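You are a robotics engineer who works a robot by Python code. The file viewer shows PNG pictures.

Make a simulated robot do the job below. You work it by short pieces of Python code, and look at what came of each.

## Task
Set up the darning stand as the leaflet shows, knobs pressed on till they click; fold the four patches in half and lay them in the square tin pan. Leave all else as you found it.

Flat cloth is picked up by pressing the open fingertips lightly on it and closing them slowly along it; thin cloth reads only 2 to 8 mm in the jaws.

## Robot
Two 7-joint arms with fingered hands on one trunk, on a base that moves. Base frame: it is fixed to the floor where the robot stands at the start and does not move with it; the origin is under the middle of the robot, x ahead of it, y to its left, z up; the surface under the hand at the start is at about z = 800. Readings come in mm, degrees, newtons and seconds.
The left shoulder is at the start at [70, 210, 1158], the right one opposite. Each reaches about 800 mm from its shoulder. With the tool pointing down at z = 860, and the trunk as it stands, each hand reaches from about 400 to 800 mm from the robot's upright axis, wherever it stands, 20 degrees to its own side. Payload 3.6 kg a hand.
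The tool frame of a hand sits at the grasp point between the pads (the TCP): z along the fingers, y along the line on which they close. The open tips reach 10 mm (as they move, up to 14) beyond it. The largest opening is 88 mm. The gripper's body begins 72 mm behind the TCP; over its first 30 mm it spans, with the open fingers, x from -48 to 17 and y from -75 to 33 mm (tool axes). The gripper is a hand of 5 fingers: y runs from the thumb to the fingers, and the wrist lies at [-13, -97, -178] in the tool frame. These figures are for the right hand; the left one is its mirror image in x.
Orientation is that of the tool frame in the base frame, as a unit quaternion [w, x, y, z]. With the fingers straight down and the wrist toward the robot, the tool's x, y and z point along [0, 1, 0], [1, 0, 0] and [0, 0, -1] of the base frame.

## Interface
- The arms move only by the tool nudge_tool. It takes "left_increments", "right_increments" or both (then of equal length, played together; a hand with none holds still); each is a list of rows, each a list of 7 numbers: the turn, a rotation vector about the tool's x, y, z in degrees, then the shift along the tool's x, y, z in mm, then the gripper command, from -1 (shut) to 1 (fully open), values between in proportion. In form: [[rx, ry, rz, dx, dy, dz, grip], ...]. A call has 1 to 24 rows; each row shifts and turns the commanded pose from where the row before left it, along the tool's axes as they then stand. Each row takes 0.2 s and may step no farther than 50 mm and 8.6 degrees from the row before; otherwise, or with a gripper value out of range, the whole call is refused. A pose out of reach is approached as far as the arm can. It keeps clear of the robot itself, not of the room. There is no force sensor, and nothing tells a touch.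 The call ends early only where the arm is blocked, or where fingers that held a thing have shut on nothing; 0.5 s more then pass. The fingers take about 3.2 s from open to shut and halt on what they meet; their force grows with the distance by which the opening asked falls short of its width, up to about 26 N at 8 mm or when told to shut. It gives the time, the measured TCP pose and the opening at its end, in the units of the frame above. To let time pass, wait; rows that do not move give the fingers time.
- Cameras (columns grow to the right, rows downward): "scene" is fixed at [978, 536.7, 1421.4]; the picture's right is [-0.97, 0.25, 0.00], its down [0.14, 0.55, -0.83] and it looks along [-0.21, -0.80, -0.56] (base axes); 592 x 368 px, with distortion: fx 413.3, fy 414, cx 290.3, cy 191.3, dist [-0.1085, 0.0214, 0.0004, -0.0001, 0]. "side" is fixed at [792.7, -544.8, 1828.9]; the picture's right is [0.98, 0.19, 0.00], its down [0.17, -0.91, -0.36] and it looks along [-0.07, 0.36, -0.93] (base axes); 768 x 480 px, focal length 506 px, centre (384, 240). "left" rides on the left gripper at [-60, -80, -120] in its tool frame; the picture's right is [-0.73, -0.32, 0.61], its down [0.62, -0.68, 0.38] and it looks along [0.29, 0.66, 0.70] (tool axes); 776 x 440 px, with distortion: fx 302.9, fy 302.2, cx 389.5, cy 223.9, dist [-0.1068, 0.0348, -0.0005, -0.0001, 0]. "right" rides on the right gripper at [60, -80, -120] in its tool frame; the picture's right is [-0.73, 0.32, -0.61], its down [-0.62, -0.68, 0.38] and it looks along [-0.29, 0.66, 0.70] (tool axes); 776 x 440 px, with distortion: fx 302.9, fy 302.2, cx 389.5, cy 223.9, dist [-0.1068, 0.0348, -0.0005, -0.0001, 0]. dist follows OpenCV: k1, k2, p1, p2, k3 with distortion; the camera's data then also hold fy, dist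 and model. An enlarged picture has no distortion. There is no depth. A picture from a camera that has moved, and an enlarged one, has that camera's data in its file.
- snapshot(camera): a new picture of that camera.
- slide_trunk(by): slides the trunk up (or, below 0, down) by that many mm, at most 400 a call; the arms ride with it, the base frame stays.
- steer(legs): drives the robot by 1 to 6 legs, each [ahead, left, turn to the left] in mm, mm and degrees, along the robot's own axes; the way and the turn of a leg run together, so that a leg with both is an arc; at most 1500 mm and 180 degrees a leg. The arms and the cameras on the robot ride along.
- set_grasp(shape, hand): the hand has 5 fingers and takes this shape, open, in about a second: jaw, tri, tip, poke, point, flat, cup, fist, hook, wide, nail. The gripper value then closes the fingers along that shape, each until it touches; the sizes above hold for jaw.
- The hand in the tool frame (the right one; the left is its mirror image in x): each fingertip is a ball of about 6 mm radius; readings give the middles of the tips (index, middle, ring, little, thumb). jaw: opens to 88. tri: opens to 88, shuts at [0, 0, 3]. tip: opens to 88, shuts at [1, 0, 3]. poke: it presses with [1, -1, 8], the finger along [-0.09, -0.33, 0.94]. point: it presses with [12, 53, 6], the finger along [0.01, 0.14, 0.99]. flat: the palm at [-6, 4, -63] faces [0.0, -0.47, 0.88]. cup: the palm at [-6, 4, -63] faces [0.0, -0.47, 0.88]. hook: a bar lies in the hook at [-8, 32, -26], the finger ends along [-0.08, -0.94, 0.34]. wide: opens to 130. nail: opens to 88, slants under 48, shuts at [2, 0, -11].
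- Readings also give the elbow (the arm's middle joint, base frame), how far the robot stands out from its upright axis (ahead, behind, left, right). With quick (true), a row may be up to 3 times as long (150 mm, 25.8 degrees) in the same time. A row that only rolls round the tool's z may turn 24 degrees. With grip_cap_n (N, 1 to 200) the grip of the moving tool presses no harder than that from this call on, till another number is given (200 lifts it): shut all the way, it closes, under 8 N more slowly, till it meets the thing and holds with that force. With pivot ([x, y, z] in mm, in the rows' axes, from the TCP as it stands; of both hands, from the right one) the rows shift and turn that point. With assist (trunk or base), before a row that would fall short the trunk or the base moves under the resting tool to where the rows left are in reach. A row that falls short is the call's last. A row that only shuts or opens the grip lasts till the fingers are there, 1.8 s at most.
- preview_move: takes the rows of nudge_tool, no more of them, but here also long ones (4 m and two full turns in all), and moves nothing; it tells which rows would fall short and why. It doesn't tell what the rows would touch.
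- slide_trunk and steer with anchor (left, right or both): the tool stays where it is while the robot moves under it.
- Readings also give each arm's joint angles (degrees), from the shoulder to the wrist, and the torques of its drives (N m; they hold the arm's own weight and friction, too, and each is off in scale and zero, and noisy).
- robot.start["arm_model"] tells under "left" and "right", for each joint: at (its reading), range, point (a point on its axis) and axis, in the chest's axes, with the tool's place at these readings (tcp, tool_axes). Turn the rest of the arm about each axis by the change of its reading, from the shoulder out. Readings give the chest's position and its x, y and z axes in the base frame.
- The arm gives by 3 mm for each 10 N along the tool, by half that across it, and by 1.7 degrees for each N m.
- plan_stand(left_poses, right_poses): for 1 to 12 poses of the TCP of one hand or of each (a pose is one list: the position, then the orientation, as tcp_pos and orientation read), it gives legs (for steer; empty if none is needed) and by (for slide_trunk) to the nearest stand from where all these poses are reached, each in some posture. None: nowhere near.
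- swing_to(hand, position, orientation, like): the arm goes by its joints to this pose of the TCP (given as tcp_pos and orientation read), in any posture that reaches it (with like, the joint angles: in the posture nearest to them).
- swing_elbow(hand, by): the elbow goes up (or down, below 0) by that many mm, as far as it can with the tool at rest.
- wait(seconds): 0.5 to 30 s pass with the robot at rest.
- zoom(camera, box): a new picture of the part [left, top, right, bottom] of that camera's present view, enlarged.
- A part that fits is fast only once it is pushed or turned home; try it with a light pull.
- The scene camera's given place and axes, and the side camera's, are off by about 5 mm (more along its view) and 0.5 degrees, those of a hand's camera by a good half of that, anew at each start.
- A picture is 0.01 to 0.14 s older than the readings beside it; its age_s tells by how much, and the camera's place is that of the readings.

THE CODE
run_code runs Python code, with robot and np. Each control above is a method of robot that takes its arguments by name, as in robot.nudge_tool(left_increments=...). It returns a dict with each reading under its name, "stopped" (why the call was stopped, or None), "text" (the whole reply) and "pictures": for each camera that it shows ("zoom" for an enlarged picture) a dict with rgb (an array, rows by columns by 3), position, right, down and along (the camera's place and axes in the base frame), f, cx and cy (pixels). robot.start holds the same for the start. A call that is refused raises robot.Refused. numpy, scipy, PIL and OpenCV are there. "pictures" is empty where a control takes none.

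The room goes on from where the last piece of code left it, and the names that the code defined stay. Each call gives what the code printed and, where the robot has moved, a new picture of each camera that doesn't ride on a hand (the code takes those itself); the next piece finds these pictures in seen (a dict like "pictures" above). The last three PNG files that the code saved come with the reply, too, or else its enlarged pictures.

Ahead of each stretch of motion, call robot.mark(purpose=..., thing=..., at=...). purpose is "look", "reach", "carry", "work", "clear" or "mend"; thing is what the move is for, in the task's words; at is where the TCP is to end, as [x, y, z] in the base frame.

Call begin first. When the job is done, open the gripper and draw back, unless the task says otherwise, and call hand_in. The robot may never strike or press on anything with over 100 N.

Request:
begin()

```text
The code runs in /workdir/runs/start0.
t: 0.0
left_tcp_pos: [564.8, 65.5, 1102.1]
left_orientation: [-0.001, 0.707, 0.707, 0.0]
left_finger_gap: 87.8
left_shape: jaw
left_fingertips: [[-5.0, 49.0, 2.7], [9.0, 50.1, 2.1], [23.1, 50.5, 0.2], [34.8, 48.4, -15.8], [0.0, -50.6, 0.9]]
left_joint angles: [124.9, 27.0, -112.9, 98.5, 84.2, -66.8, 73.1]
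left_joint torques: [11.08, 1.18, 8.4, -2.96, -0.29, 0.22, -0.27]
left_elbow: [311.0, 326.0, 1312.0]
right_tcp_pos: [399.0, -405.3, 997.4]
right_orientation: [-0.001, 0.707, 0.707, 0.0]
right_finger_gap: 87.8
right_shape: jaw
right_fingertips: [[4.4, 49.5, 1.1], [-9.4, 49.4, 3.6], [-22.2, 50.1, 0.2], [-36.4, 49.0, -16.1], [-0.7, -49.1, 1.2]]
right_joint angles: [7.7, 132.1, -32.7, 129.1, 84.4, -16.2, 41.9]
right_joint torques: [3.97, 8.17, 4.43, -2.46, -0.04, 0.47, 0.04]
right_elbow: [68.0, -448.0, 1353.0]
trunk travel left (down, up): [-693.0, 247.0]
robot x, y, heading: [-0.3, -1.4, 0.0]
stands out: [630.0, 270.0, 400.0, 520.0]
chest position: [2.6, -1.1, 1157.6]
chest axes: [[1.0, 0.0001, -0.0022], [-0.0001, 1.0, 0.001], [0.0022, -0.001, 1.0]]
at 0 s; pictures: scene, side
```

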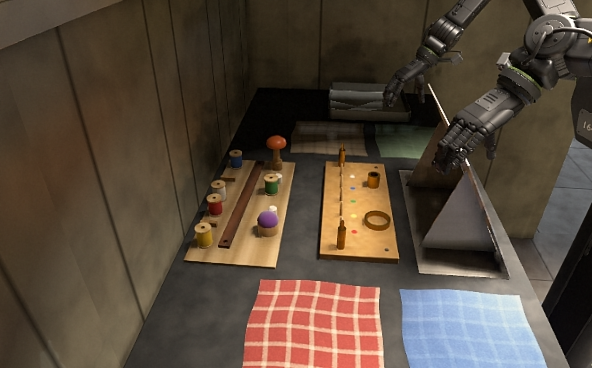

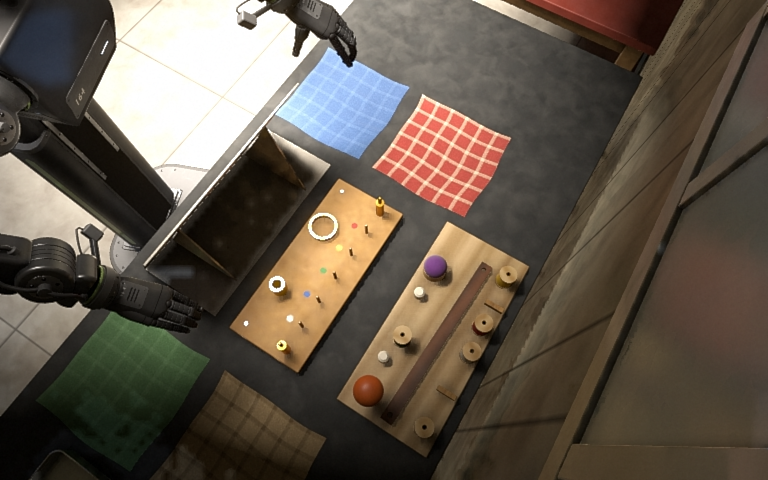

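```python
from PIL import Image
import json
print(robot.start.keys())
print(robot.start['arm_model'])
def save(p,name,scale=1):
    im=Image.fromarray(np.asarray(p['rgb']).astype(np.uint8))
    if scale!=1: im=im.resize((int(im.width*scale),int(im.height*scale)),Image.LANCZOS)
    im.save(name)
L=robot.snapshot(camera='left')['pictures']['left']
R=robot.snapshot(camera='right')['pictures']['right']
save(L,'L0.png',1.5);save(R,'R0.png',1.5)
print({k:v for k,v in L.items() if k!='rgb'})
print({k:v for k,v in R.items() if k!='rgb'})
for c in ['scene','side']:
    print({k:v for k,v in robot.start['pictures'][c].items() if k!='rgb'})
```

```text
dict_keys(['stopped', 'text', 't', 'left_tcp_pos', 'left_orientation', 'left_finger_gap', 'left_shape', 'left_fingertips', 'left_joint angles', 'left_joint torques', 'left_elbow', 'right_tcp_pos', 'right_orientation', 'right_finger_gap', 'right_shape', 'right_fingertips', 'right_joint angles', 'right_joint torques', 'right_elbow', 'trunk travel left (down, up)', 'robot x, y, heading', 'stands out', 'chest position', 'chest axes', 'pictures', 'arm_model'])
{'left': {'at': [124.9, 26.98, -112.87, 98.53, 84.21, -66.81, 73.14], 'range': [[-66.0, 170.0], [-23.0, 147.0], [-147.0, 147.0], [2.0, 144.0], [-164.0, 164.0], [-81.0, 81.0], [-172.0, 172.0]], 'point': [[67.4, 143.5, 0.2], [67.4, 211.4, 0.1], [134.6, 253.2, 47.1], [307.7, 326.9, 154.6], [373.2, 254.5, 154.8], [462.5, 80.3, 124.6], [495.7, 80.3, 80.7]], 'axis': [[0.0, -1.0, 0.001], [-0.5739, 0.0008, 0.8189], [-0.7298, -0.4543, -0.511], [0.3844, 0.3454, -0.8561], [-0.4509, 0.8795, 0.1524], [-0.7626, -0.2909, -0.5777], [-0.6039, 0.0001, 0.7971]], 'slides': [False, False, False, False, False, False, False], 'tcp': [559.8, 67.7, -53.0], 'tool_axes': [[-0.0006, 1.0, -0.0006], [1.0, 0.0006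, 0.0026], [0.0026, -0.0005, -1.0]]}, 'right': {'at': [7.65, 132.12, -32.68, 129.15, 84.38, -16.23, 41.88], 'range': [[-66.0, 170.0], [-23.0, 147.0], [-147.0, 147.0], [2.0, 144.0], [-164.0, 164.0], [-81.0, 81.0], [-172.0, 172.0]], 'point': [[67.4, -141.2, 0.4], [67.4, -209.1, 0.5], [59.1, -277.3, 61.7], [65.4, -447.0, 196.3], [149.2, -453.0, 146.6], [297.0, -416.0, 20.1], [330.2, -416.0, -23.7]], 'axis': [[0.0, -1.0, 0.001], [-0.9908, -0.0001, -0.1354], [-0.0908, -0.7411, 0.6652], [0.4504, 0.5652, 0.6912], [0.7462, 0.1869, -0.639], [0.532, -0.7444, 0.4036], [0.6045, 0.0002, -0.7966]], 'slides': [False, False, False, False, False, False, False], 'tcp': [394.5, -403.4, -157.4], 'tool_axes': [[-0.0003, 1.0, 0.0], [1.0, 0.0003, 0.0034], [0.0034, 0.0, -1.0]]}}
{'position': array([ 484.6,    6. , 1222.3]), 'right': array([-0.3232, -0.7254, -0.6077]), 'down': array([-0.681 ,  0.6242, -0.3829]), 'along': array([ 0.6571,  0.2902, -0.6958]), 'f': 302.9, 'cx': 389.5, 'cy': 223.9, 'fy': 302.2, 'dist': array([-1.068e-01,  3.480e-02, -5.000e-04, -1.000e-04,  0.000e+00]), 'model': 'radial', 'age_s': 0.037}
{'position': array([ 319.9, -345.5, 1116.9]), 'right': array([ 0.322 , -0.727 ,  0.6065]), 'down': array([-0.6812, -0.6228, -0.3848]), 'along': array([ 0.6575, -0.2892, -0.6958]), 'f': 302.9, 'cx': 389.5, 'cy': 223.9, 'fy': 302.2, 'dist': array([-1.068e-01,  3.480e-02, -5.000e-04, -1.000e-04,  0.000e+00]), 'model': 'radial', 'age_s': 0.036}
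{'position': array([ 978. ,  536.7, 1421.4]), 'right': array([-0.967 ,  0.2547,  0.    ]), 'down': array([ 0.1437,  0.5455, -0.8257]), 'along': array([-0.2103, -0.7985, -0.5641]), 'f': 413.3, 'cx': 290.3, 'cy': 191.3, 'fy': 414.0, 'dist': array([-1.085e-01,  2.140e-02,  4.000e-04, -1.000e-04,  0.000e+00]), 'model': 'radial', 'age_s': 0.035}
{'position': array([ 792.7, -544.8, 1828.9]), 'right': array([0.9823, 0.1875, 0.    ]), 'down': array([ 0.1746, -0.9149, -0.3639]), 'along': array([-0.0682,  0.3575, -0.9314]), 'f': 506.4, 'cx': 384.0, 'cy': 240.0, 'age_s': 0.038}
at 0 s; pictures: L0.png, R0.png
```

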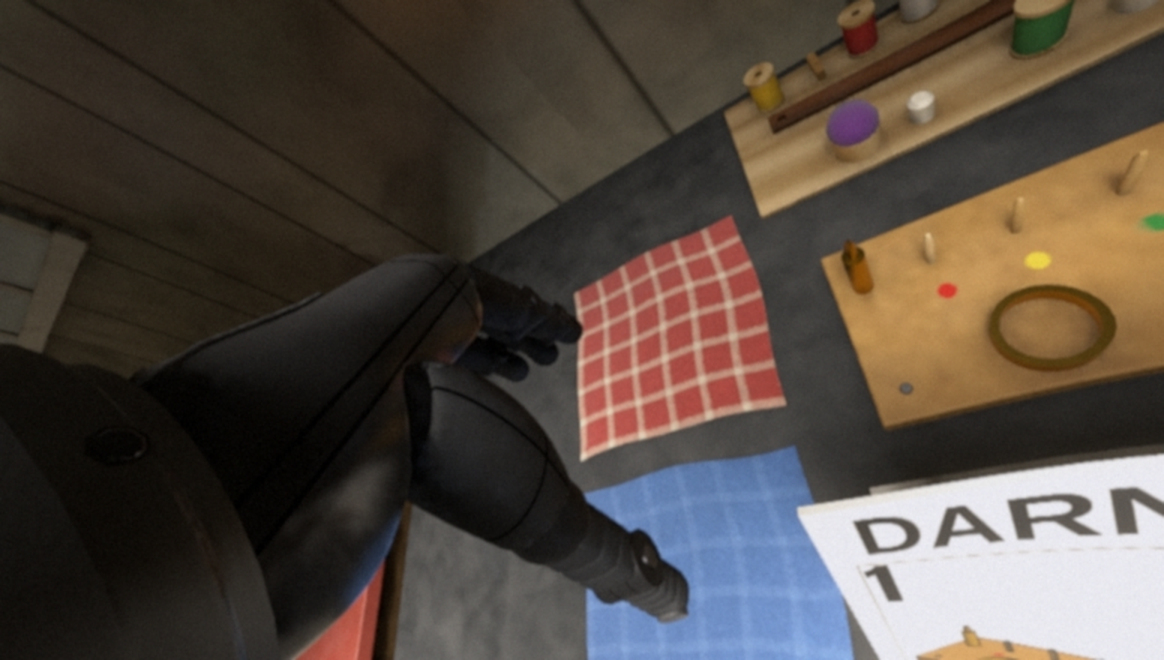

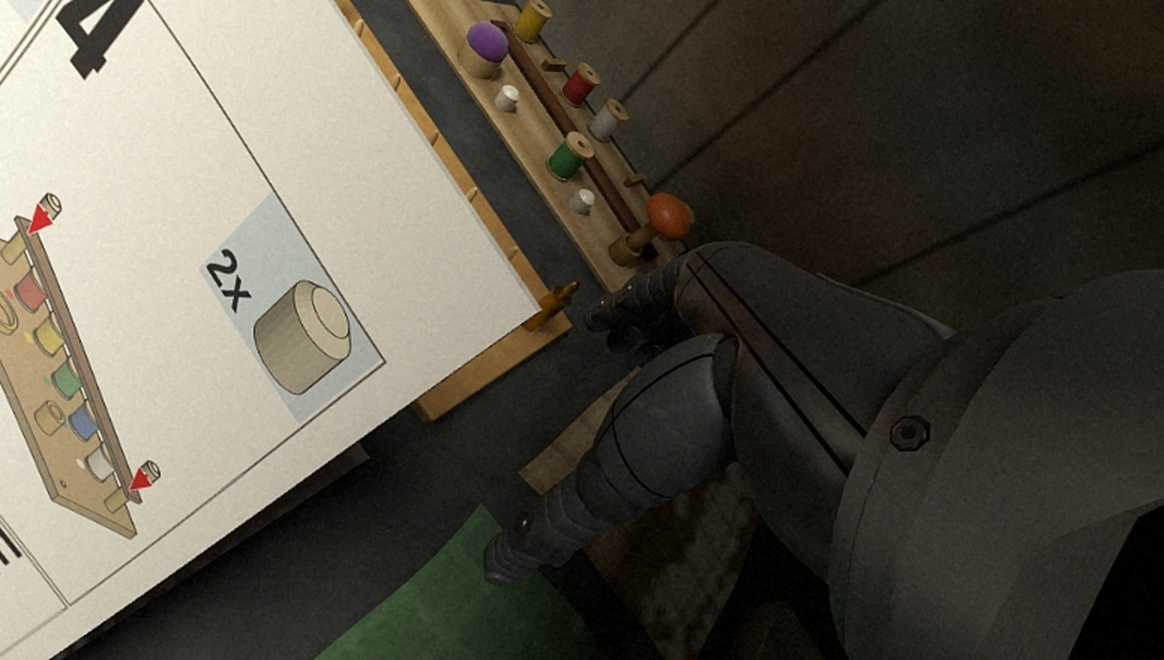

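```python
import cv2
from scipy.spatial.transform import Rotation as Rot
def ray(p,u,v):
    u=np.atleast_1d(np.asarray(u,float));v=np.atleast_1d(np.asarray(v,float))
    fy=p.get('fy',p['f'])
    if 'dist' in p and p['dist'] is not None and np.any(np.asarray(p['dist'])!=0):
        K=np.array([[p['f'],0,p['cx']],[0,fy,p['cy']],[0,0,1]])
        pts=cv2.undistortPointsIter(np.stack([u,v],1).reshape(-1,1,2),K,np.asarray(p['dist'],float),None,None,(cv2.TERM_CRITERIA_COUNT|cv2.TERM_CRITERIA_EPS,50,1e-9)).reshape(-1,2)
        x,y=pts[:,0],pts[:,1]
    else:
        x=(u-p['cx'])/p['f'];y=(v-p['cy'])/fy
    d=x[:,None]*np.asarray(p['right'])+y[:,None]*np.asarray(p['down'])+np.asarray(p['along'])
    return d/np.linalg.norm(d,axis=1,keepdims=True)
def onz(p,u,v,z):
    d=ray(p,u,v);o=np.asarray(p['position'])
    r=o+d*((z-o[2])/d[:,2])[:,None]
    return r[0] if len(r)==1 else r
def proj(p,P):
    P=np.atleast_2d(np.asarray(P,float))-np.asarray(p['position'])
    x=P@np.asarray(p['right']);y=P@np.asarray(p['down']);z=P@np.asarray(p['along'])
    x=x/z;y=y/z
    if 'dist' in p and p['dist'] is not None:
        k1,k2,p1,p2,k3=p['dist'];r2=x*x+y*y;f=1+k1*r2+k2*r2**2+k3*r2**3
        x,y=x*f+2*p1*x*y+p2*(r2+2*x*x),y*f+p1*(r2+2*y*y)+2*p2*x*y
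    r=np.stack([x*p['f']+p['cx'],y*p.get('fy',p['f'])+p['cy']],1)
    return r[0] if len(r)==1 else r
def tri(obs):
    A=np.zeros((3,3));b=np.zeros(3);rs=[]
    for p,u,v in obs:
        d=ray(p,u,v)[0];o=np.asarray(p['position']);M=np.eye(3)-np.outer(d,d);A+=M;b+=M@o;rs.append((M,o))
    X=np.linalg.solve(A,b)
    return X,[round(float(np.linalg.norm(M@(X-o))),1) for M,o in rs]
def zoom(c,box):
    return robot.zoom(camera=c,box=box)['pictures']['zoom']
np.set_printoptions(precision=1,suppress=True,linewidth=160)
Z1=zoom('side',[215,165,425,385]);Z2=zoom('side',[325,210,545,465]);Z3=zoom('scene',[170,120,410,280])
for i,z in enumerate([Z1,Z2,Z3]):
    print(z['rgb'].shape,{k:v for k,v in z.items() if k!='rgb'}); save(z,f'Z{i}.png')
```

```text
(480, 768, 3) {'position': array([ 792.7, -544.8, 1828.9]), 'right': array([1. , 0.2, 0. ]), 'down': array([ 0.2, -0.9, -0.4]), 'along': array([-0.1,  0.4, -0.9]), 'f': 1104.8, 'cx': 523.6, 'cy': 163.6, 'age_s': 0.038}
(480, 768, 3) {'position': array([ 792.7, -544.8, 1828.9]), 'right': array([1. , 0.2, 0. ]), 'down': array([ 0.2, -0.9, -0.4]), 'along': array([-0.1,  0.4, -0.9]), 'f': 953.2, 'cx': 288.0, 'cy': 56.5, 'age_s': 0.038}
(373, 592, 3) {'position': array([ 978. ,  536.7, 1421.4]), 'right': array([-1. ,  0.3,  0. ]), 'down': array([ 0.1,  0.5, -0.8]), 'along': array([-0.2, -0.8, -0.6]), 'f': 953.0, 'cx': 296.6, 'cy': 166.1, 'age_s': 0.035}
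at 0 s; pictures: Z0.png, Z1.png, Z2.png
```

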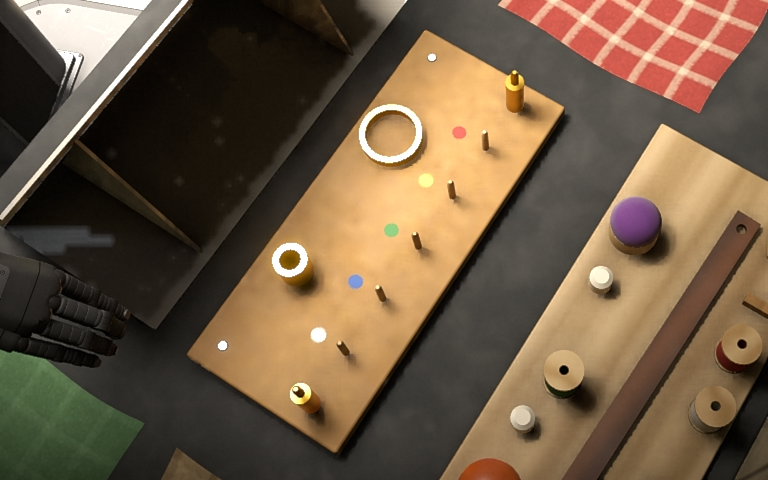

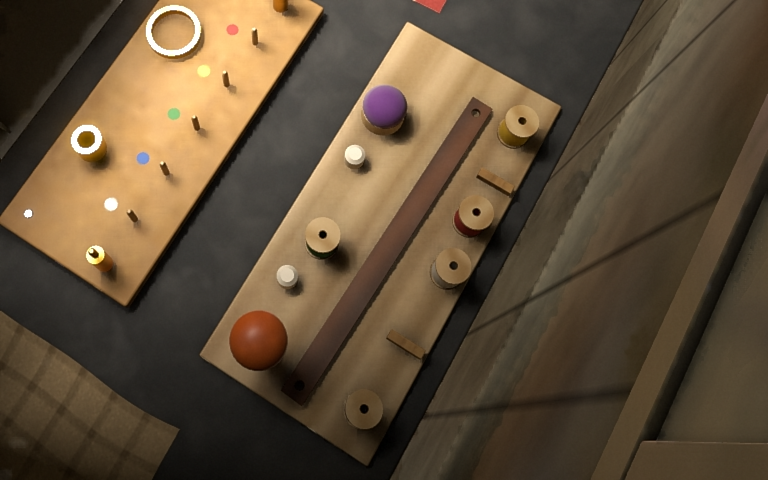

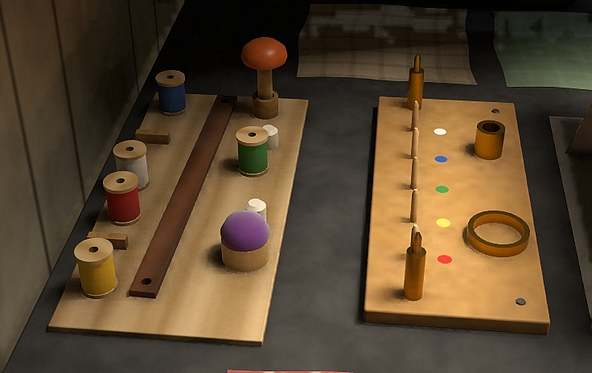

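```python
def ortho(p,z,x0,x1,y0,y1,s=1.0,grid=100,gain=1.0):
    # picture: up = +x, left = +y
    H=int((x1-x0)*s);W=int((y1-y0)*s)
    X=x1-(np.arange(H)+.5)/s;Y=y1-(np.arange(W)+.5)/s
    XX,YY=np.meshgrid(X,Y,indexing='ij')
    uv=proj(p,np.stack([XX.ravel(),YY.ravel(),np.full(XX.size,z)],1)).astype(np.float32).reshape(H,W,2)
    im=cv2.remap(np.asarray(p['rgb']).astype(np.uint8),uv[...,0],uv[...,1],cv2.INTER_CUBIC)
    if gain!=1: im=(255*(im/255.)**(1/gain)).astype(np.uint8)
    im=np.ascontiguousarray(im)
    if grid:
        for x in range(int(np.ceil(x0/grid))*grid,int(x1),grid):
            r=int((x1-x)*s);cv2.line(im,(0,r),(W,r),(0,255,255),1);cv2.putText(im,str(x),(2,r-2),0,.4,(255,255,0),1)
        for y in range(int(np.ceil(y0/grid))*grid,int(y1),grid):
            c=int((y1-y)*s);cv2.line(im,(c,0),(c,H),(0,255,255),1);cv2.putText(im,str(y),(c+2,12),0,.4,(255,255,0),1)
    return im
S0=robot.start['pictures']['side'];C0=robot.start['pictures']['scene']
Image.fromarray(ortho(S0,800,0,1400,-1000,700,0.8,gain=1.5)).save('o1.png')
Image.fromarray(ortho(C0,800,0,1400,-1200,700,0.7,gain=1.5)).save('o2.png')
Z=zoom('scene',[280,60,460,170]);Z['rgb']=(255*(Z['rgb']/255.)**0.6);save(Z,'Z3.png',2)
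```

```text
at 0 s; pictures: o1.png, o2.png, Z3.png
```

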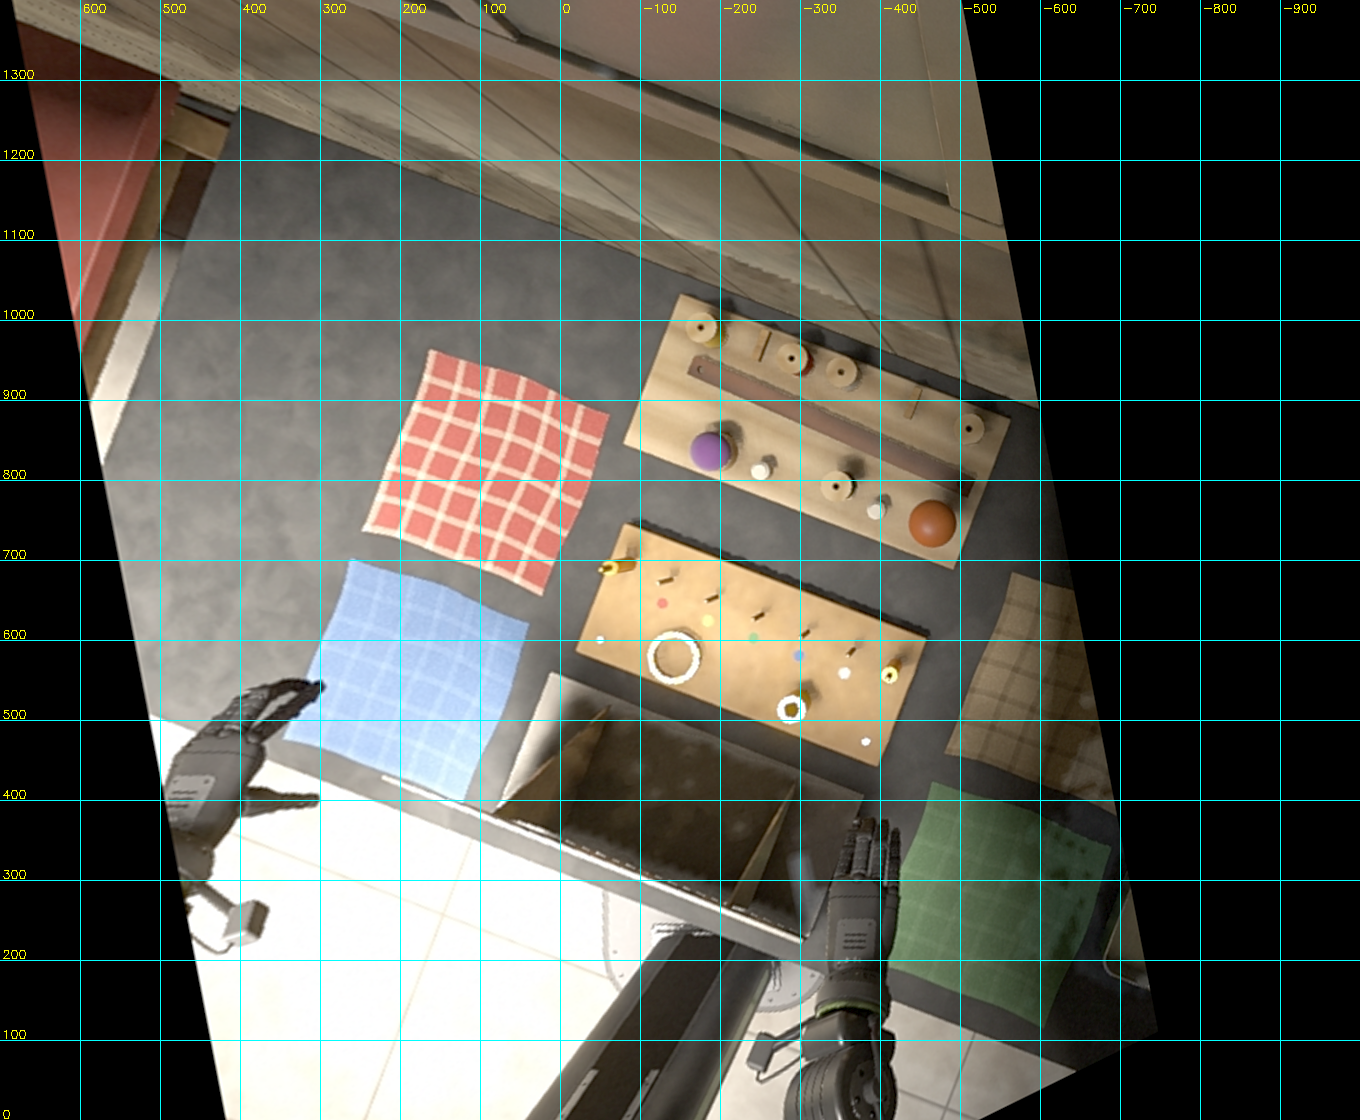

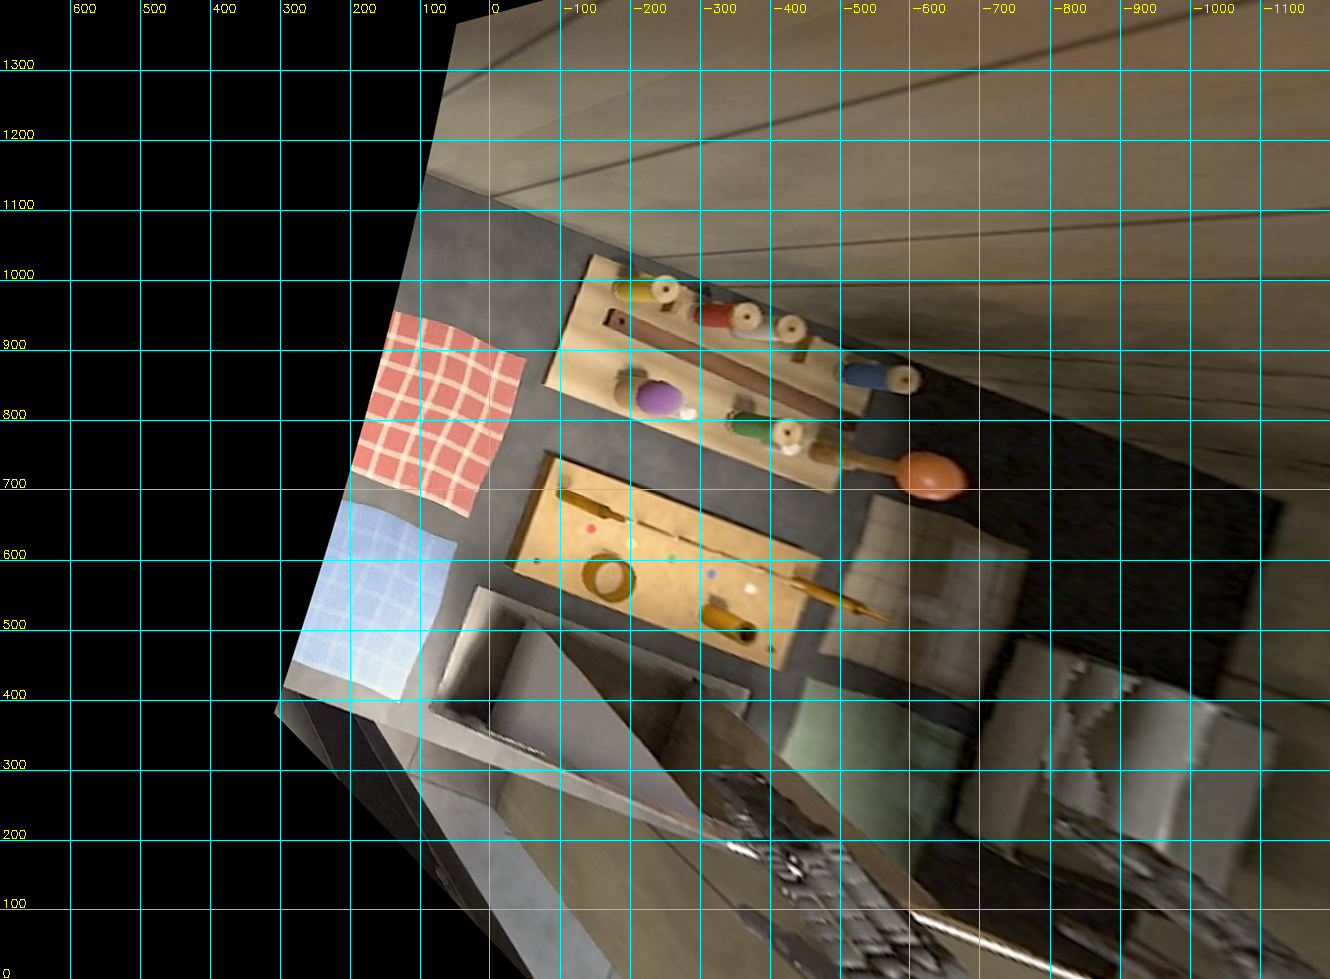

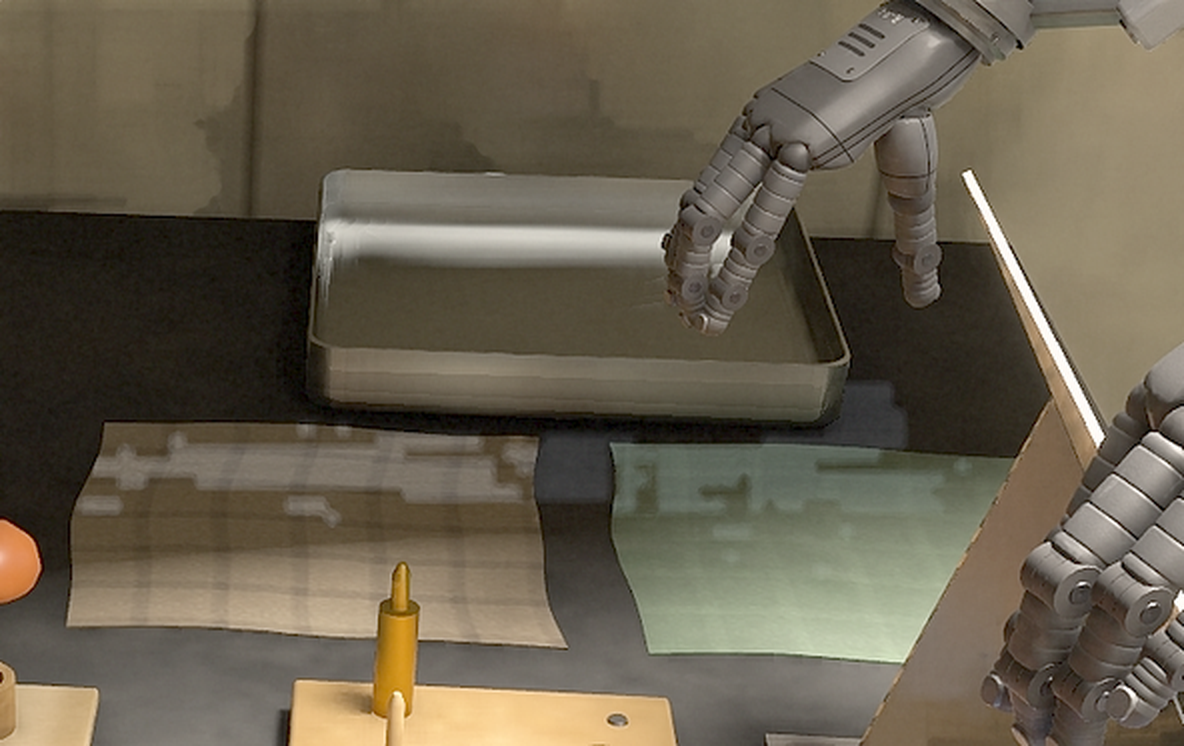

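```python
print(tri([(L,798/1.5,508/1.5),(S0,298,84)]))
print(tri([(R,540/1.5,312/1.5),(S0,143,266),(C0,428,84)]))
Za=zoom('right',[0,0,400,440]);save(Za,'Za.png',1.5)
Zb=zoom('left',[520,280,776,440]);save(Zb,'Zb.png',1.5)
Zc=zoom('side',[120,60,350,330]);save(Zc,'Zc.png',1.5)
```

```text
(array([ 518.7,   32.9, 1050.5]), [0.6, 0.6])
(array([ 369.8, -363.1, 1059.4]), [3.5, 4.2, 2.3])
at 0 s; pictures: Za.png, Zb.png, Zc.png
```

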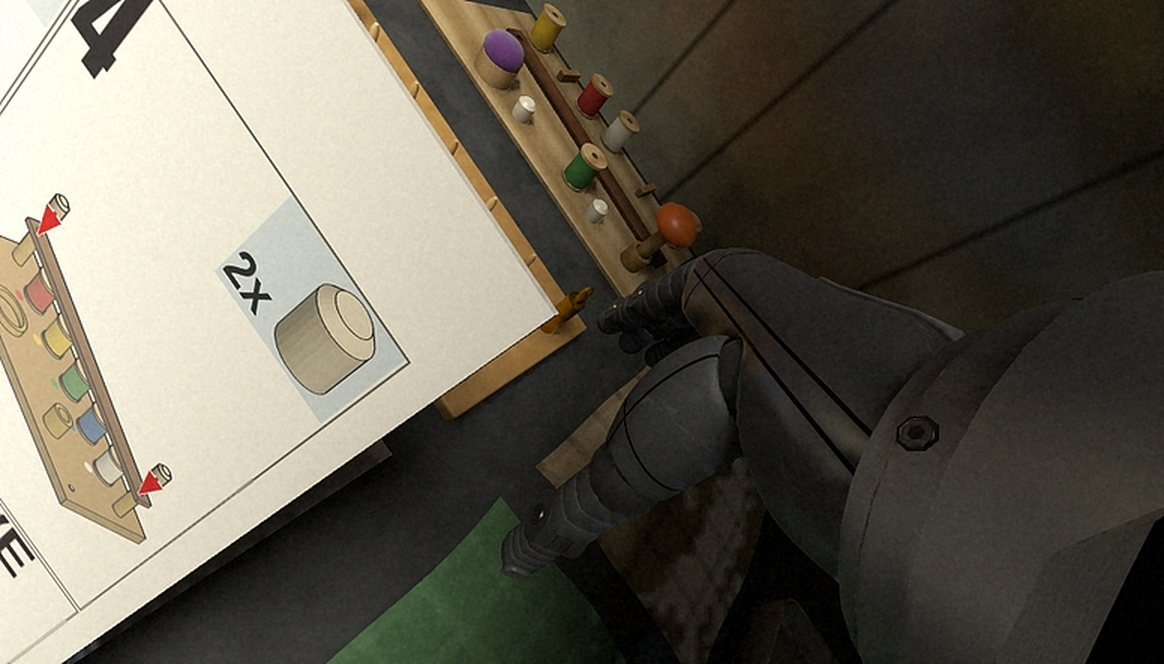

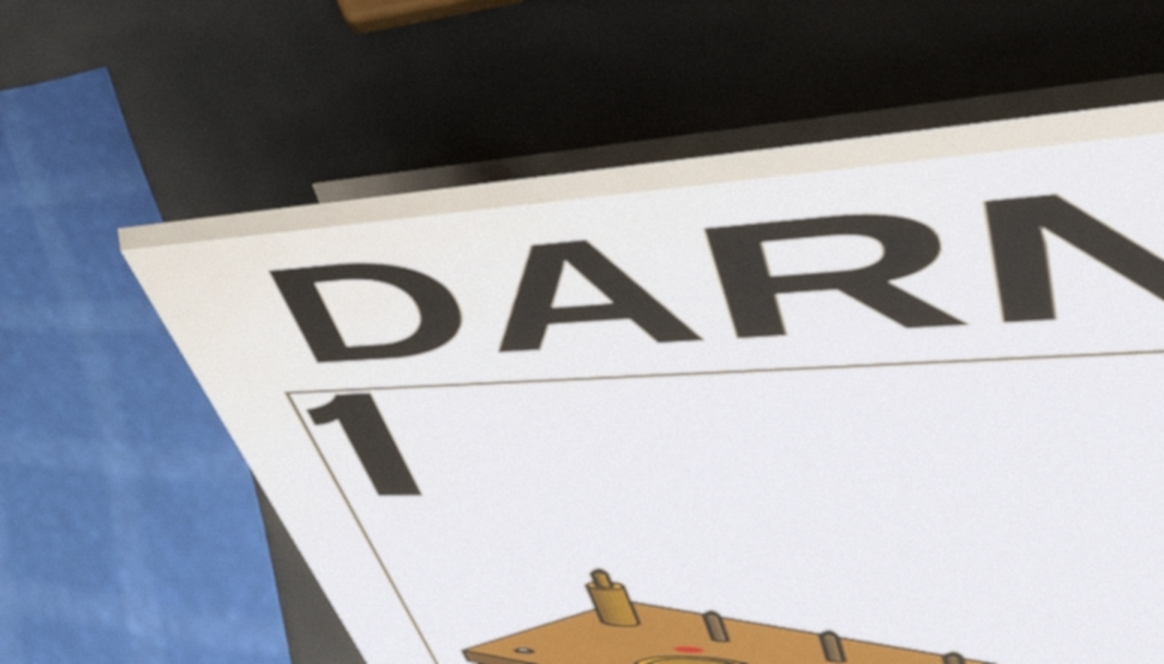

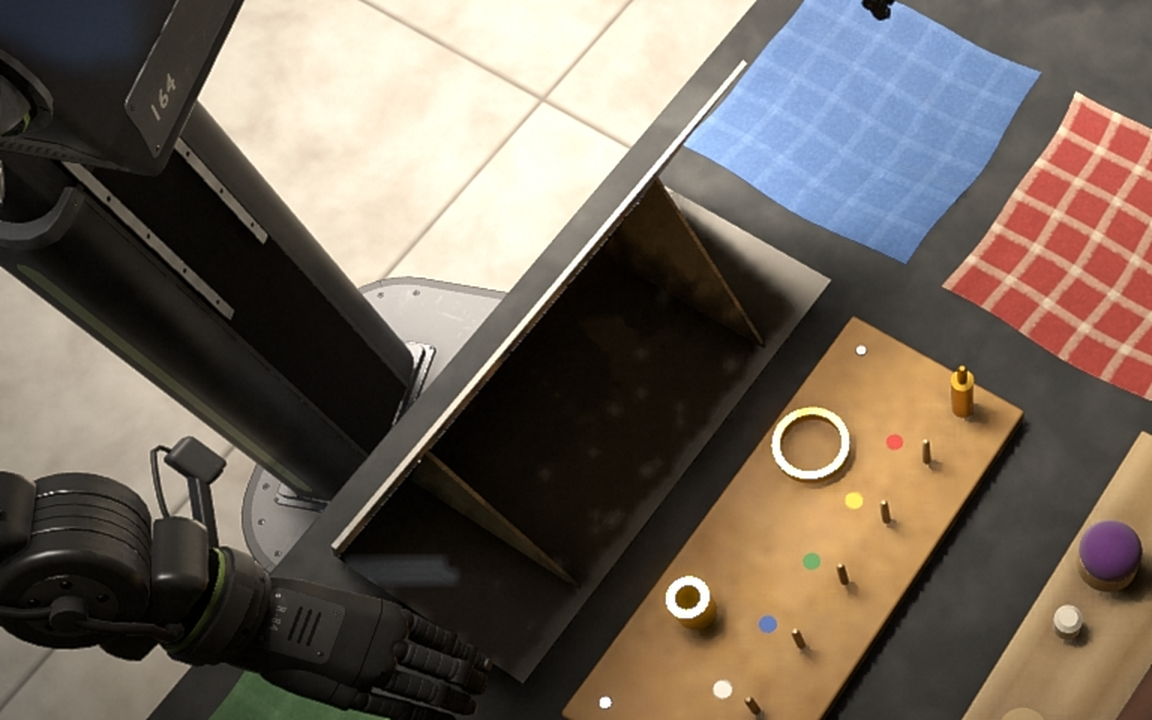

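```python
st=robot.start
AM=st['arm_model']
def q2R(q): return Rot.from_quat([q[1],q[2],q[3],q[0]]).as_matrix()
def R2q(R):
    q=Rot.from_matrix(R).as_quat();return [float(q[3]),float(q[0]),float(q[1]),float(q[2])]
def fk_chest(h,q):
    m=AM[h];Rm=np.eye(3);t=np.zeros(3);pts=[];axs=[]
    for i in range(7):
        a=np.array(m['axis'][i]);a/=np.linalg.norm(a);p=np.array(m['point'][i])
        pts.append(Rm@p+t);axs.append(Rm@a)
        Ri=Rot.from_rotvec(a*np.radians(q[i]-m['at'][i])).as_matrix()
        t=Rm@(p-Ri@p)+t;Rm=Rm@Ri
    return Rm@np.array(m['tcp'])+t,Rm@np.array(m['tool_axes']).T,np.array(pts),np.array(axs)
for h in ['left','right']:
    p,Rr,pts,axs=fk_chest(h,st[h+'_joint angles'])
    print(p+st['chest position']);print(pts+st['chest position'])
r=robot.preview_move(right_increments=[[0,0,-40,100,-100,-100,1]])
print(r)
print(robot.plan_stand(right_poses=[[950,-290,850,0,0.707,0.707,0]]))
Z=zoom('scene',[400,130,592,368]);Z['rgb']=(255*(Z['rgb']/255.)**0.5);save(Z,'Z3.png',2)
Z=zoom('side',[60,0,420,330]);save(Z,'Z4.png',1.5)
```

```text
[ 562.6   67.  1104.6]
[[  70.   142.4 1157.8]
 [  70.   210.3 1157.7]
 [ 137.2  252.1 1204.7]
 [ 310.3  325.9 1312.2]
 [ 375.8  253.6 1312.4]
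 [ 465.3   79.5 1282.2]
 [ 498.5   79.5 1238.3]]
[ 397.4 -404.7 1000.5]
[[  70.  -142.3 1158. ]
 [  70.  -210.2 1158.1]
 [  61.6 -278.4 1219.3]
 [  67.8 -448.2 1353.8]
 [ 151.7 -454.2 1304.2]
 [ 299.7 -417.4 1177.9]
 [ 332.9 -417.4 1134.1]]
{'stopped': None, 'text': 'every row is in reach\nright fingertips at the last pose, as now bent (base frame): [[332.0, -269.0, 1097.0], [342.0, -279.0, 1096.0], [351.0, -290.0, 1098.0], [358.0, -301.0, 1114.0], [260.0, -337.0, 1097.0]]', 'every row is in reach': '', 'right fingertips at the last pose, as now bent (base frame)': [[332.0, -269.0, 1097.0], [342.0, -279.0, 1096.0], [351.0, -290.0, 1098.0], [358.0, -301.0, 1114.0], [260.0, -337.0, 1097.0]], 'pictures': {}}
{'stopped': None, 'text': 'legs: [[225.0, 0.0, 0.0], [0.0, 0.0, 30.0]]\nby: 0.0', 'legs': [[225.0, 0.0, 0.0], [0.0, 0.0, 30.0]], 'by': 0.0, 'pictures': {}}
at 0 s; pictures: scene, side, Z3.png, Z4.png
```

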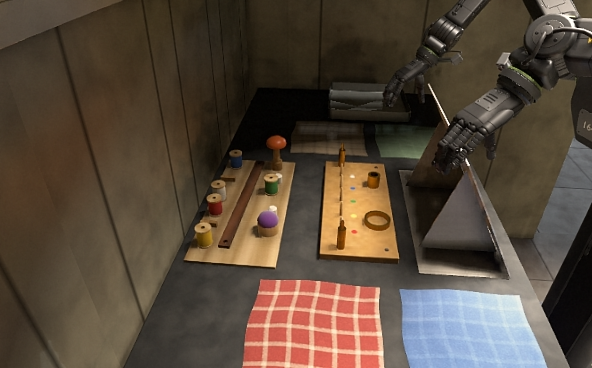

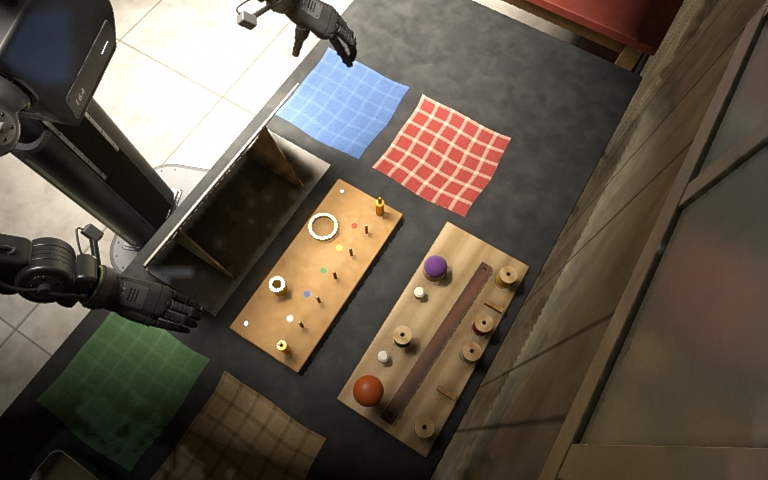

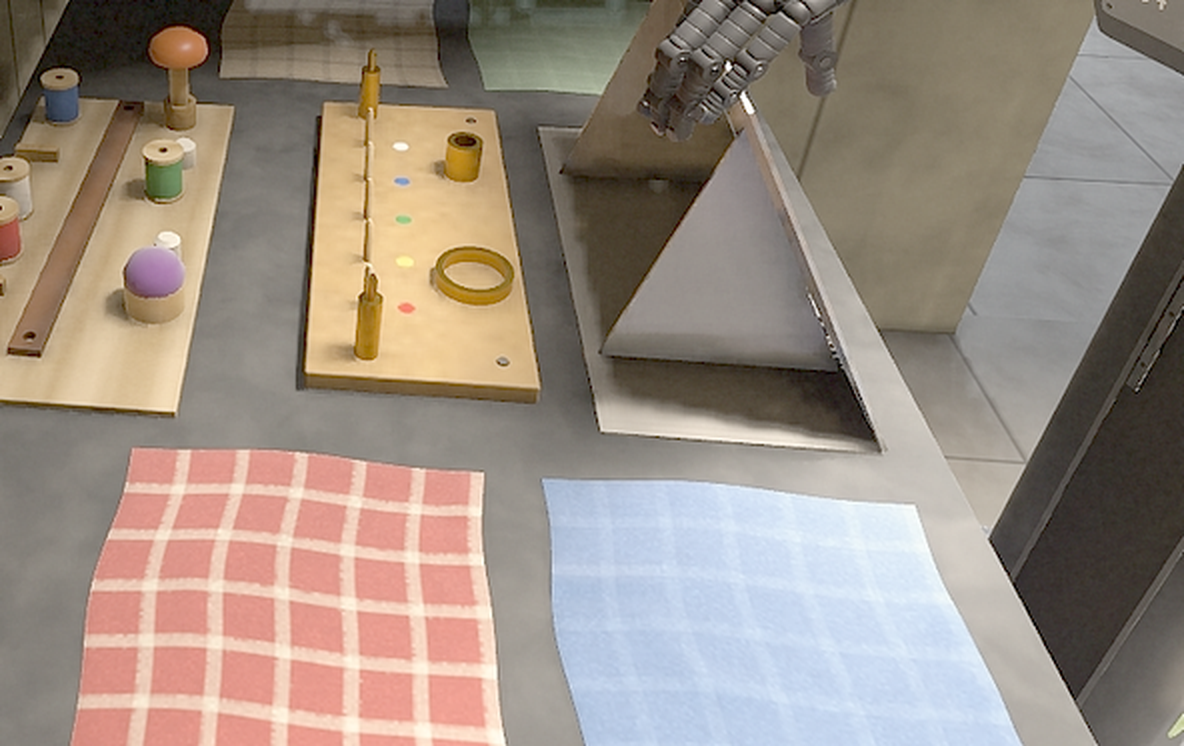

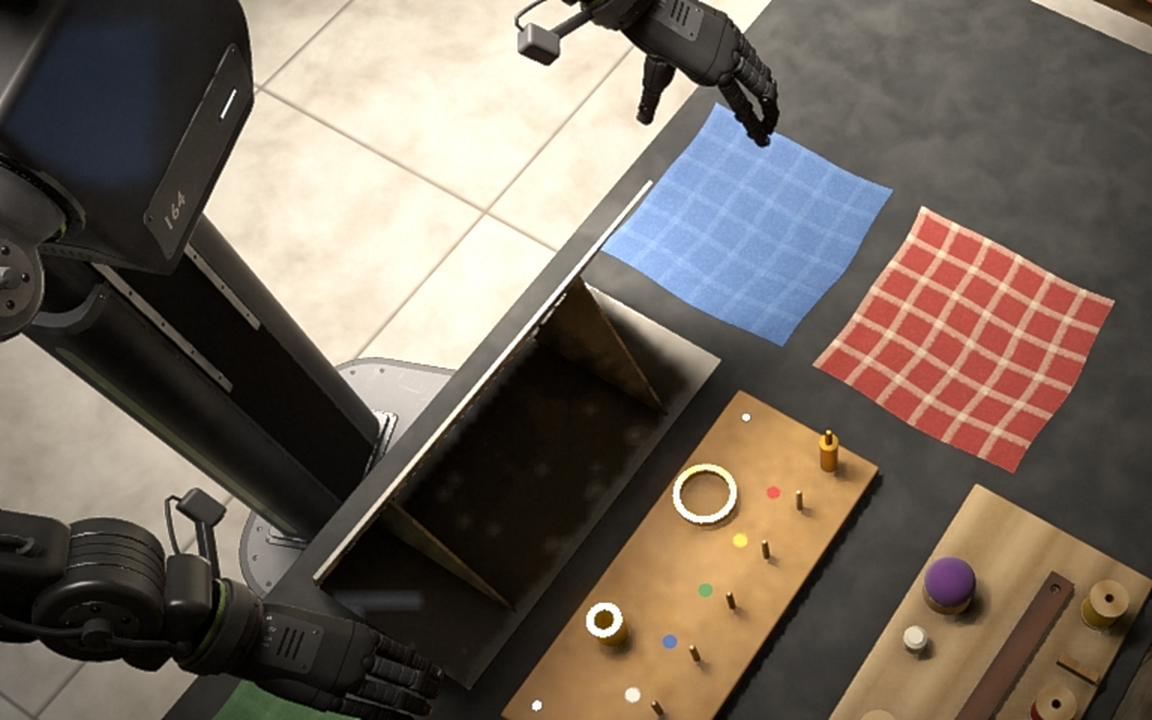

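```python
Za=zoom('scene',[470,150,592,368]);z=dict(Za);z['rgb']=(255*(Za['rgb']/255.)**0.45);save(z,'Z3.png',2)
Zb=zoom('side',[0,0,260,300]);z=dict(Zb);z['rgb']=(255*(Zb['rgb']/255.)**0.6);save(z,'Z4.png',2)
def draw(p,lines,name,scale=2,gam=0.55):
    im=(255*(np.asarray(p['rgb'])/255.)**gam).astype(np.uint8)
    im=cv2.resize(im,None,fx=scale,fy=scale,interpolation=cv2.INTER_CUBIC)
    for ln in lines:
        col=(0,255,0)
        if isinstance(ln,tuple): ln,col=ln
        uv=(np.atleast_2d(proj(p,ln))+.5)*scale-.5
        if len(uv)==1: cv2.drawMarker(im,tuple(np.round(uv[0]).astype(int)),col,cv2.MARKER_CROSS,9,1)
        else: cv2.polylines(im,[np.round(uv*16).astype(np.int32)],False,col,1,cv2.LINE_AA,4)
    Image.fromarray(im).save(name)
ls=[]
for x,y,c in [(0,0,(255,0,0)),(0,-100,(0,255,0)),(0,100,(0,255,255)),(100,-100,(255,255,0)),(100,100,(255,0,255))]:
    ls.append((np.array([[x,y,z] for z in range(200,1201,100)]),c))
draw(Zb,ls,'Z4.png');draw(Za,ls,'Z3.png',gam=.45)
```

```text
at 0 s; pictures: Z4.png, Z3.png
```

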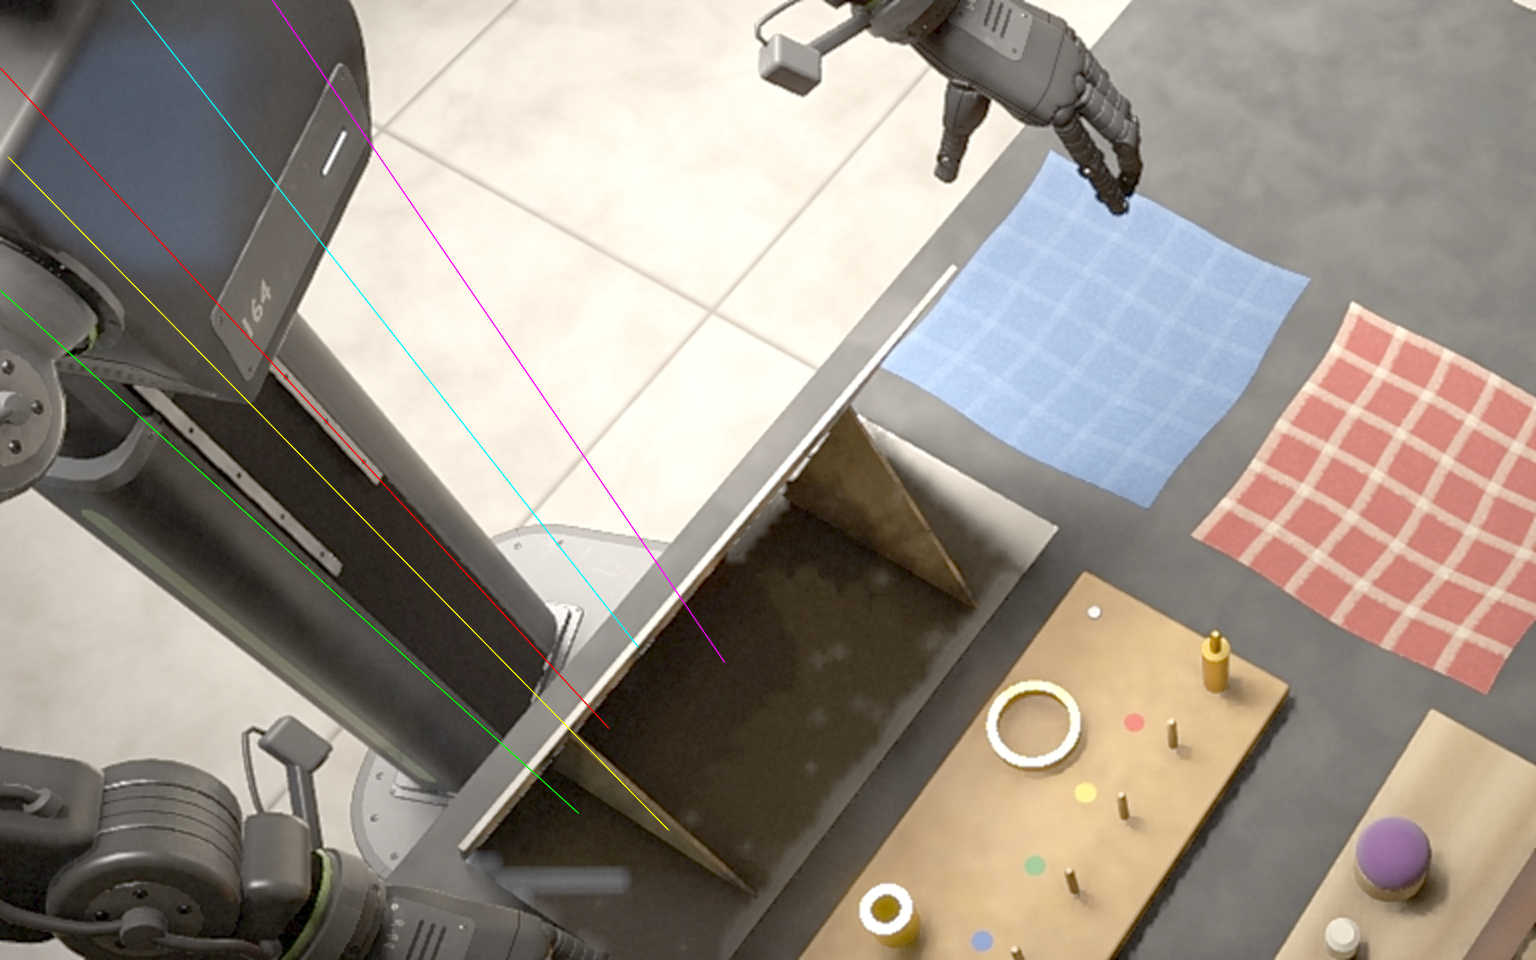

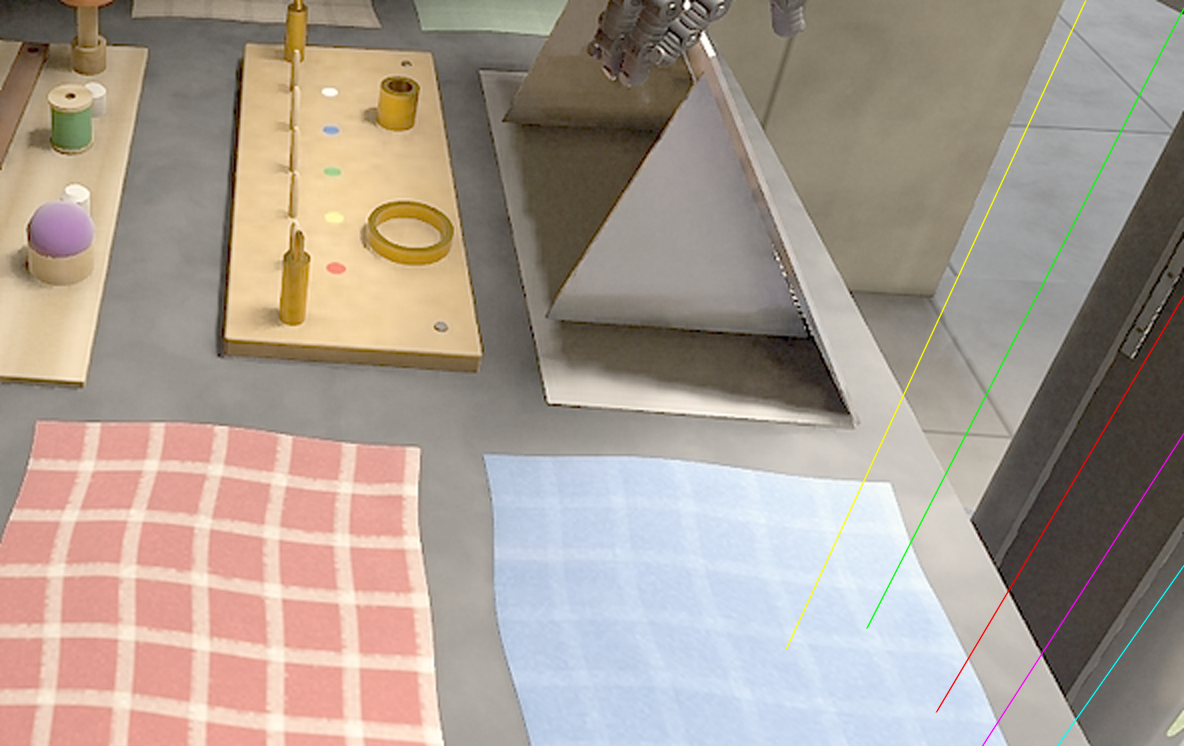

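```python
TH=np.radians(-20.8)
RT=Rot.from_euler('z',TH).as_matrix()   # table -> base
def T2B(p): return np.asarray(p,float)@RT.T
def B2T(p): return np.asarray(p,float)@RT
R0=np.array([[0,1,0],[1,0,0],[0,0,-1.]]).T
def Rz(a): return Rot.from_euler('z',a,degrees=True).as_matrix()
def Ry(a): return Rot.from_euler('y',a,degrees=True).as_matrix()
def Rx(a): return Rot.from_euler('x',a,degrees=True).as_matrix()
for u in [900,975,1050,1150,1300,1500]:
    p=T2B([u,-100,850]);r=robot.plan_stand(right_poses=[list(p)+R2q(RT@R0)])
    print(u,r['text'].replace('\n',' '), B2T([*r['legs'][0][:2],0]) if r.get('legs') else None)
# table edges
for pt in [(355,0),(290,75),(180,203),(60,355),(5,410)]:
    print(B2T(onz(S0,*pt,800)))
for pt in [(641,75),(475,2),(440,470)]:
    print(B2T(onz(S0,*pt,800)))
for pt in [(257,88),(125,365),(560,350)]:
    print(B2T(onz(C0,*pt,800)))
```

```text
900 legs: [[225.0, 0.0, 0.0]] by: 0.0 [210.3  79.9   0. ]
975 legs: [[225.0, 0.0, 0.0], [0.0, 0.0, 30.0]] by: 0.0 [210.3  79.9   0. ]
1050 legs: [[225.0, 0.0, 0.0], [0.0, 0.0, 30.0]] by: 0.0 [210.3  79.9   0. ]
1150 legs: None by: None None
1300 legs: None by: None None
1500 legs: None by: None None
[296.2 661.4 800. ]
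[291.7 368.6 800. ]
[286.9 -49.5 800. ]
[ 300.6 -436.3  800. ]
[ 285.8 -568.2  800. ]
[1038.9  828.4  800. ]
[573.1 823.6 800. ]
[1051.9 -220.6  800. ]
[1042.  -813.4  800. ]
[1042.4  490.   800. ]
[290.2 390.1 800. ]
at 0 s; pictures: scene, side
```

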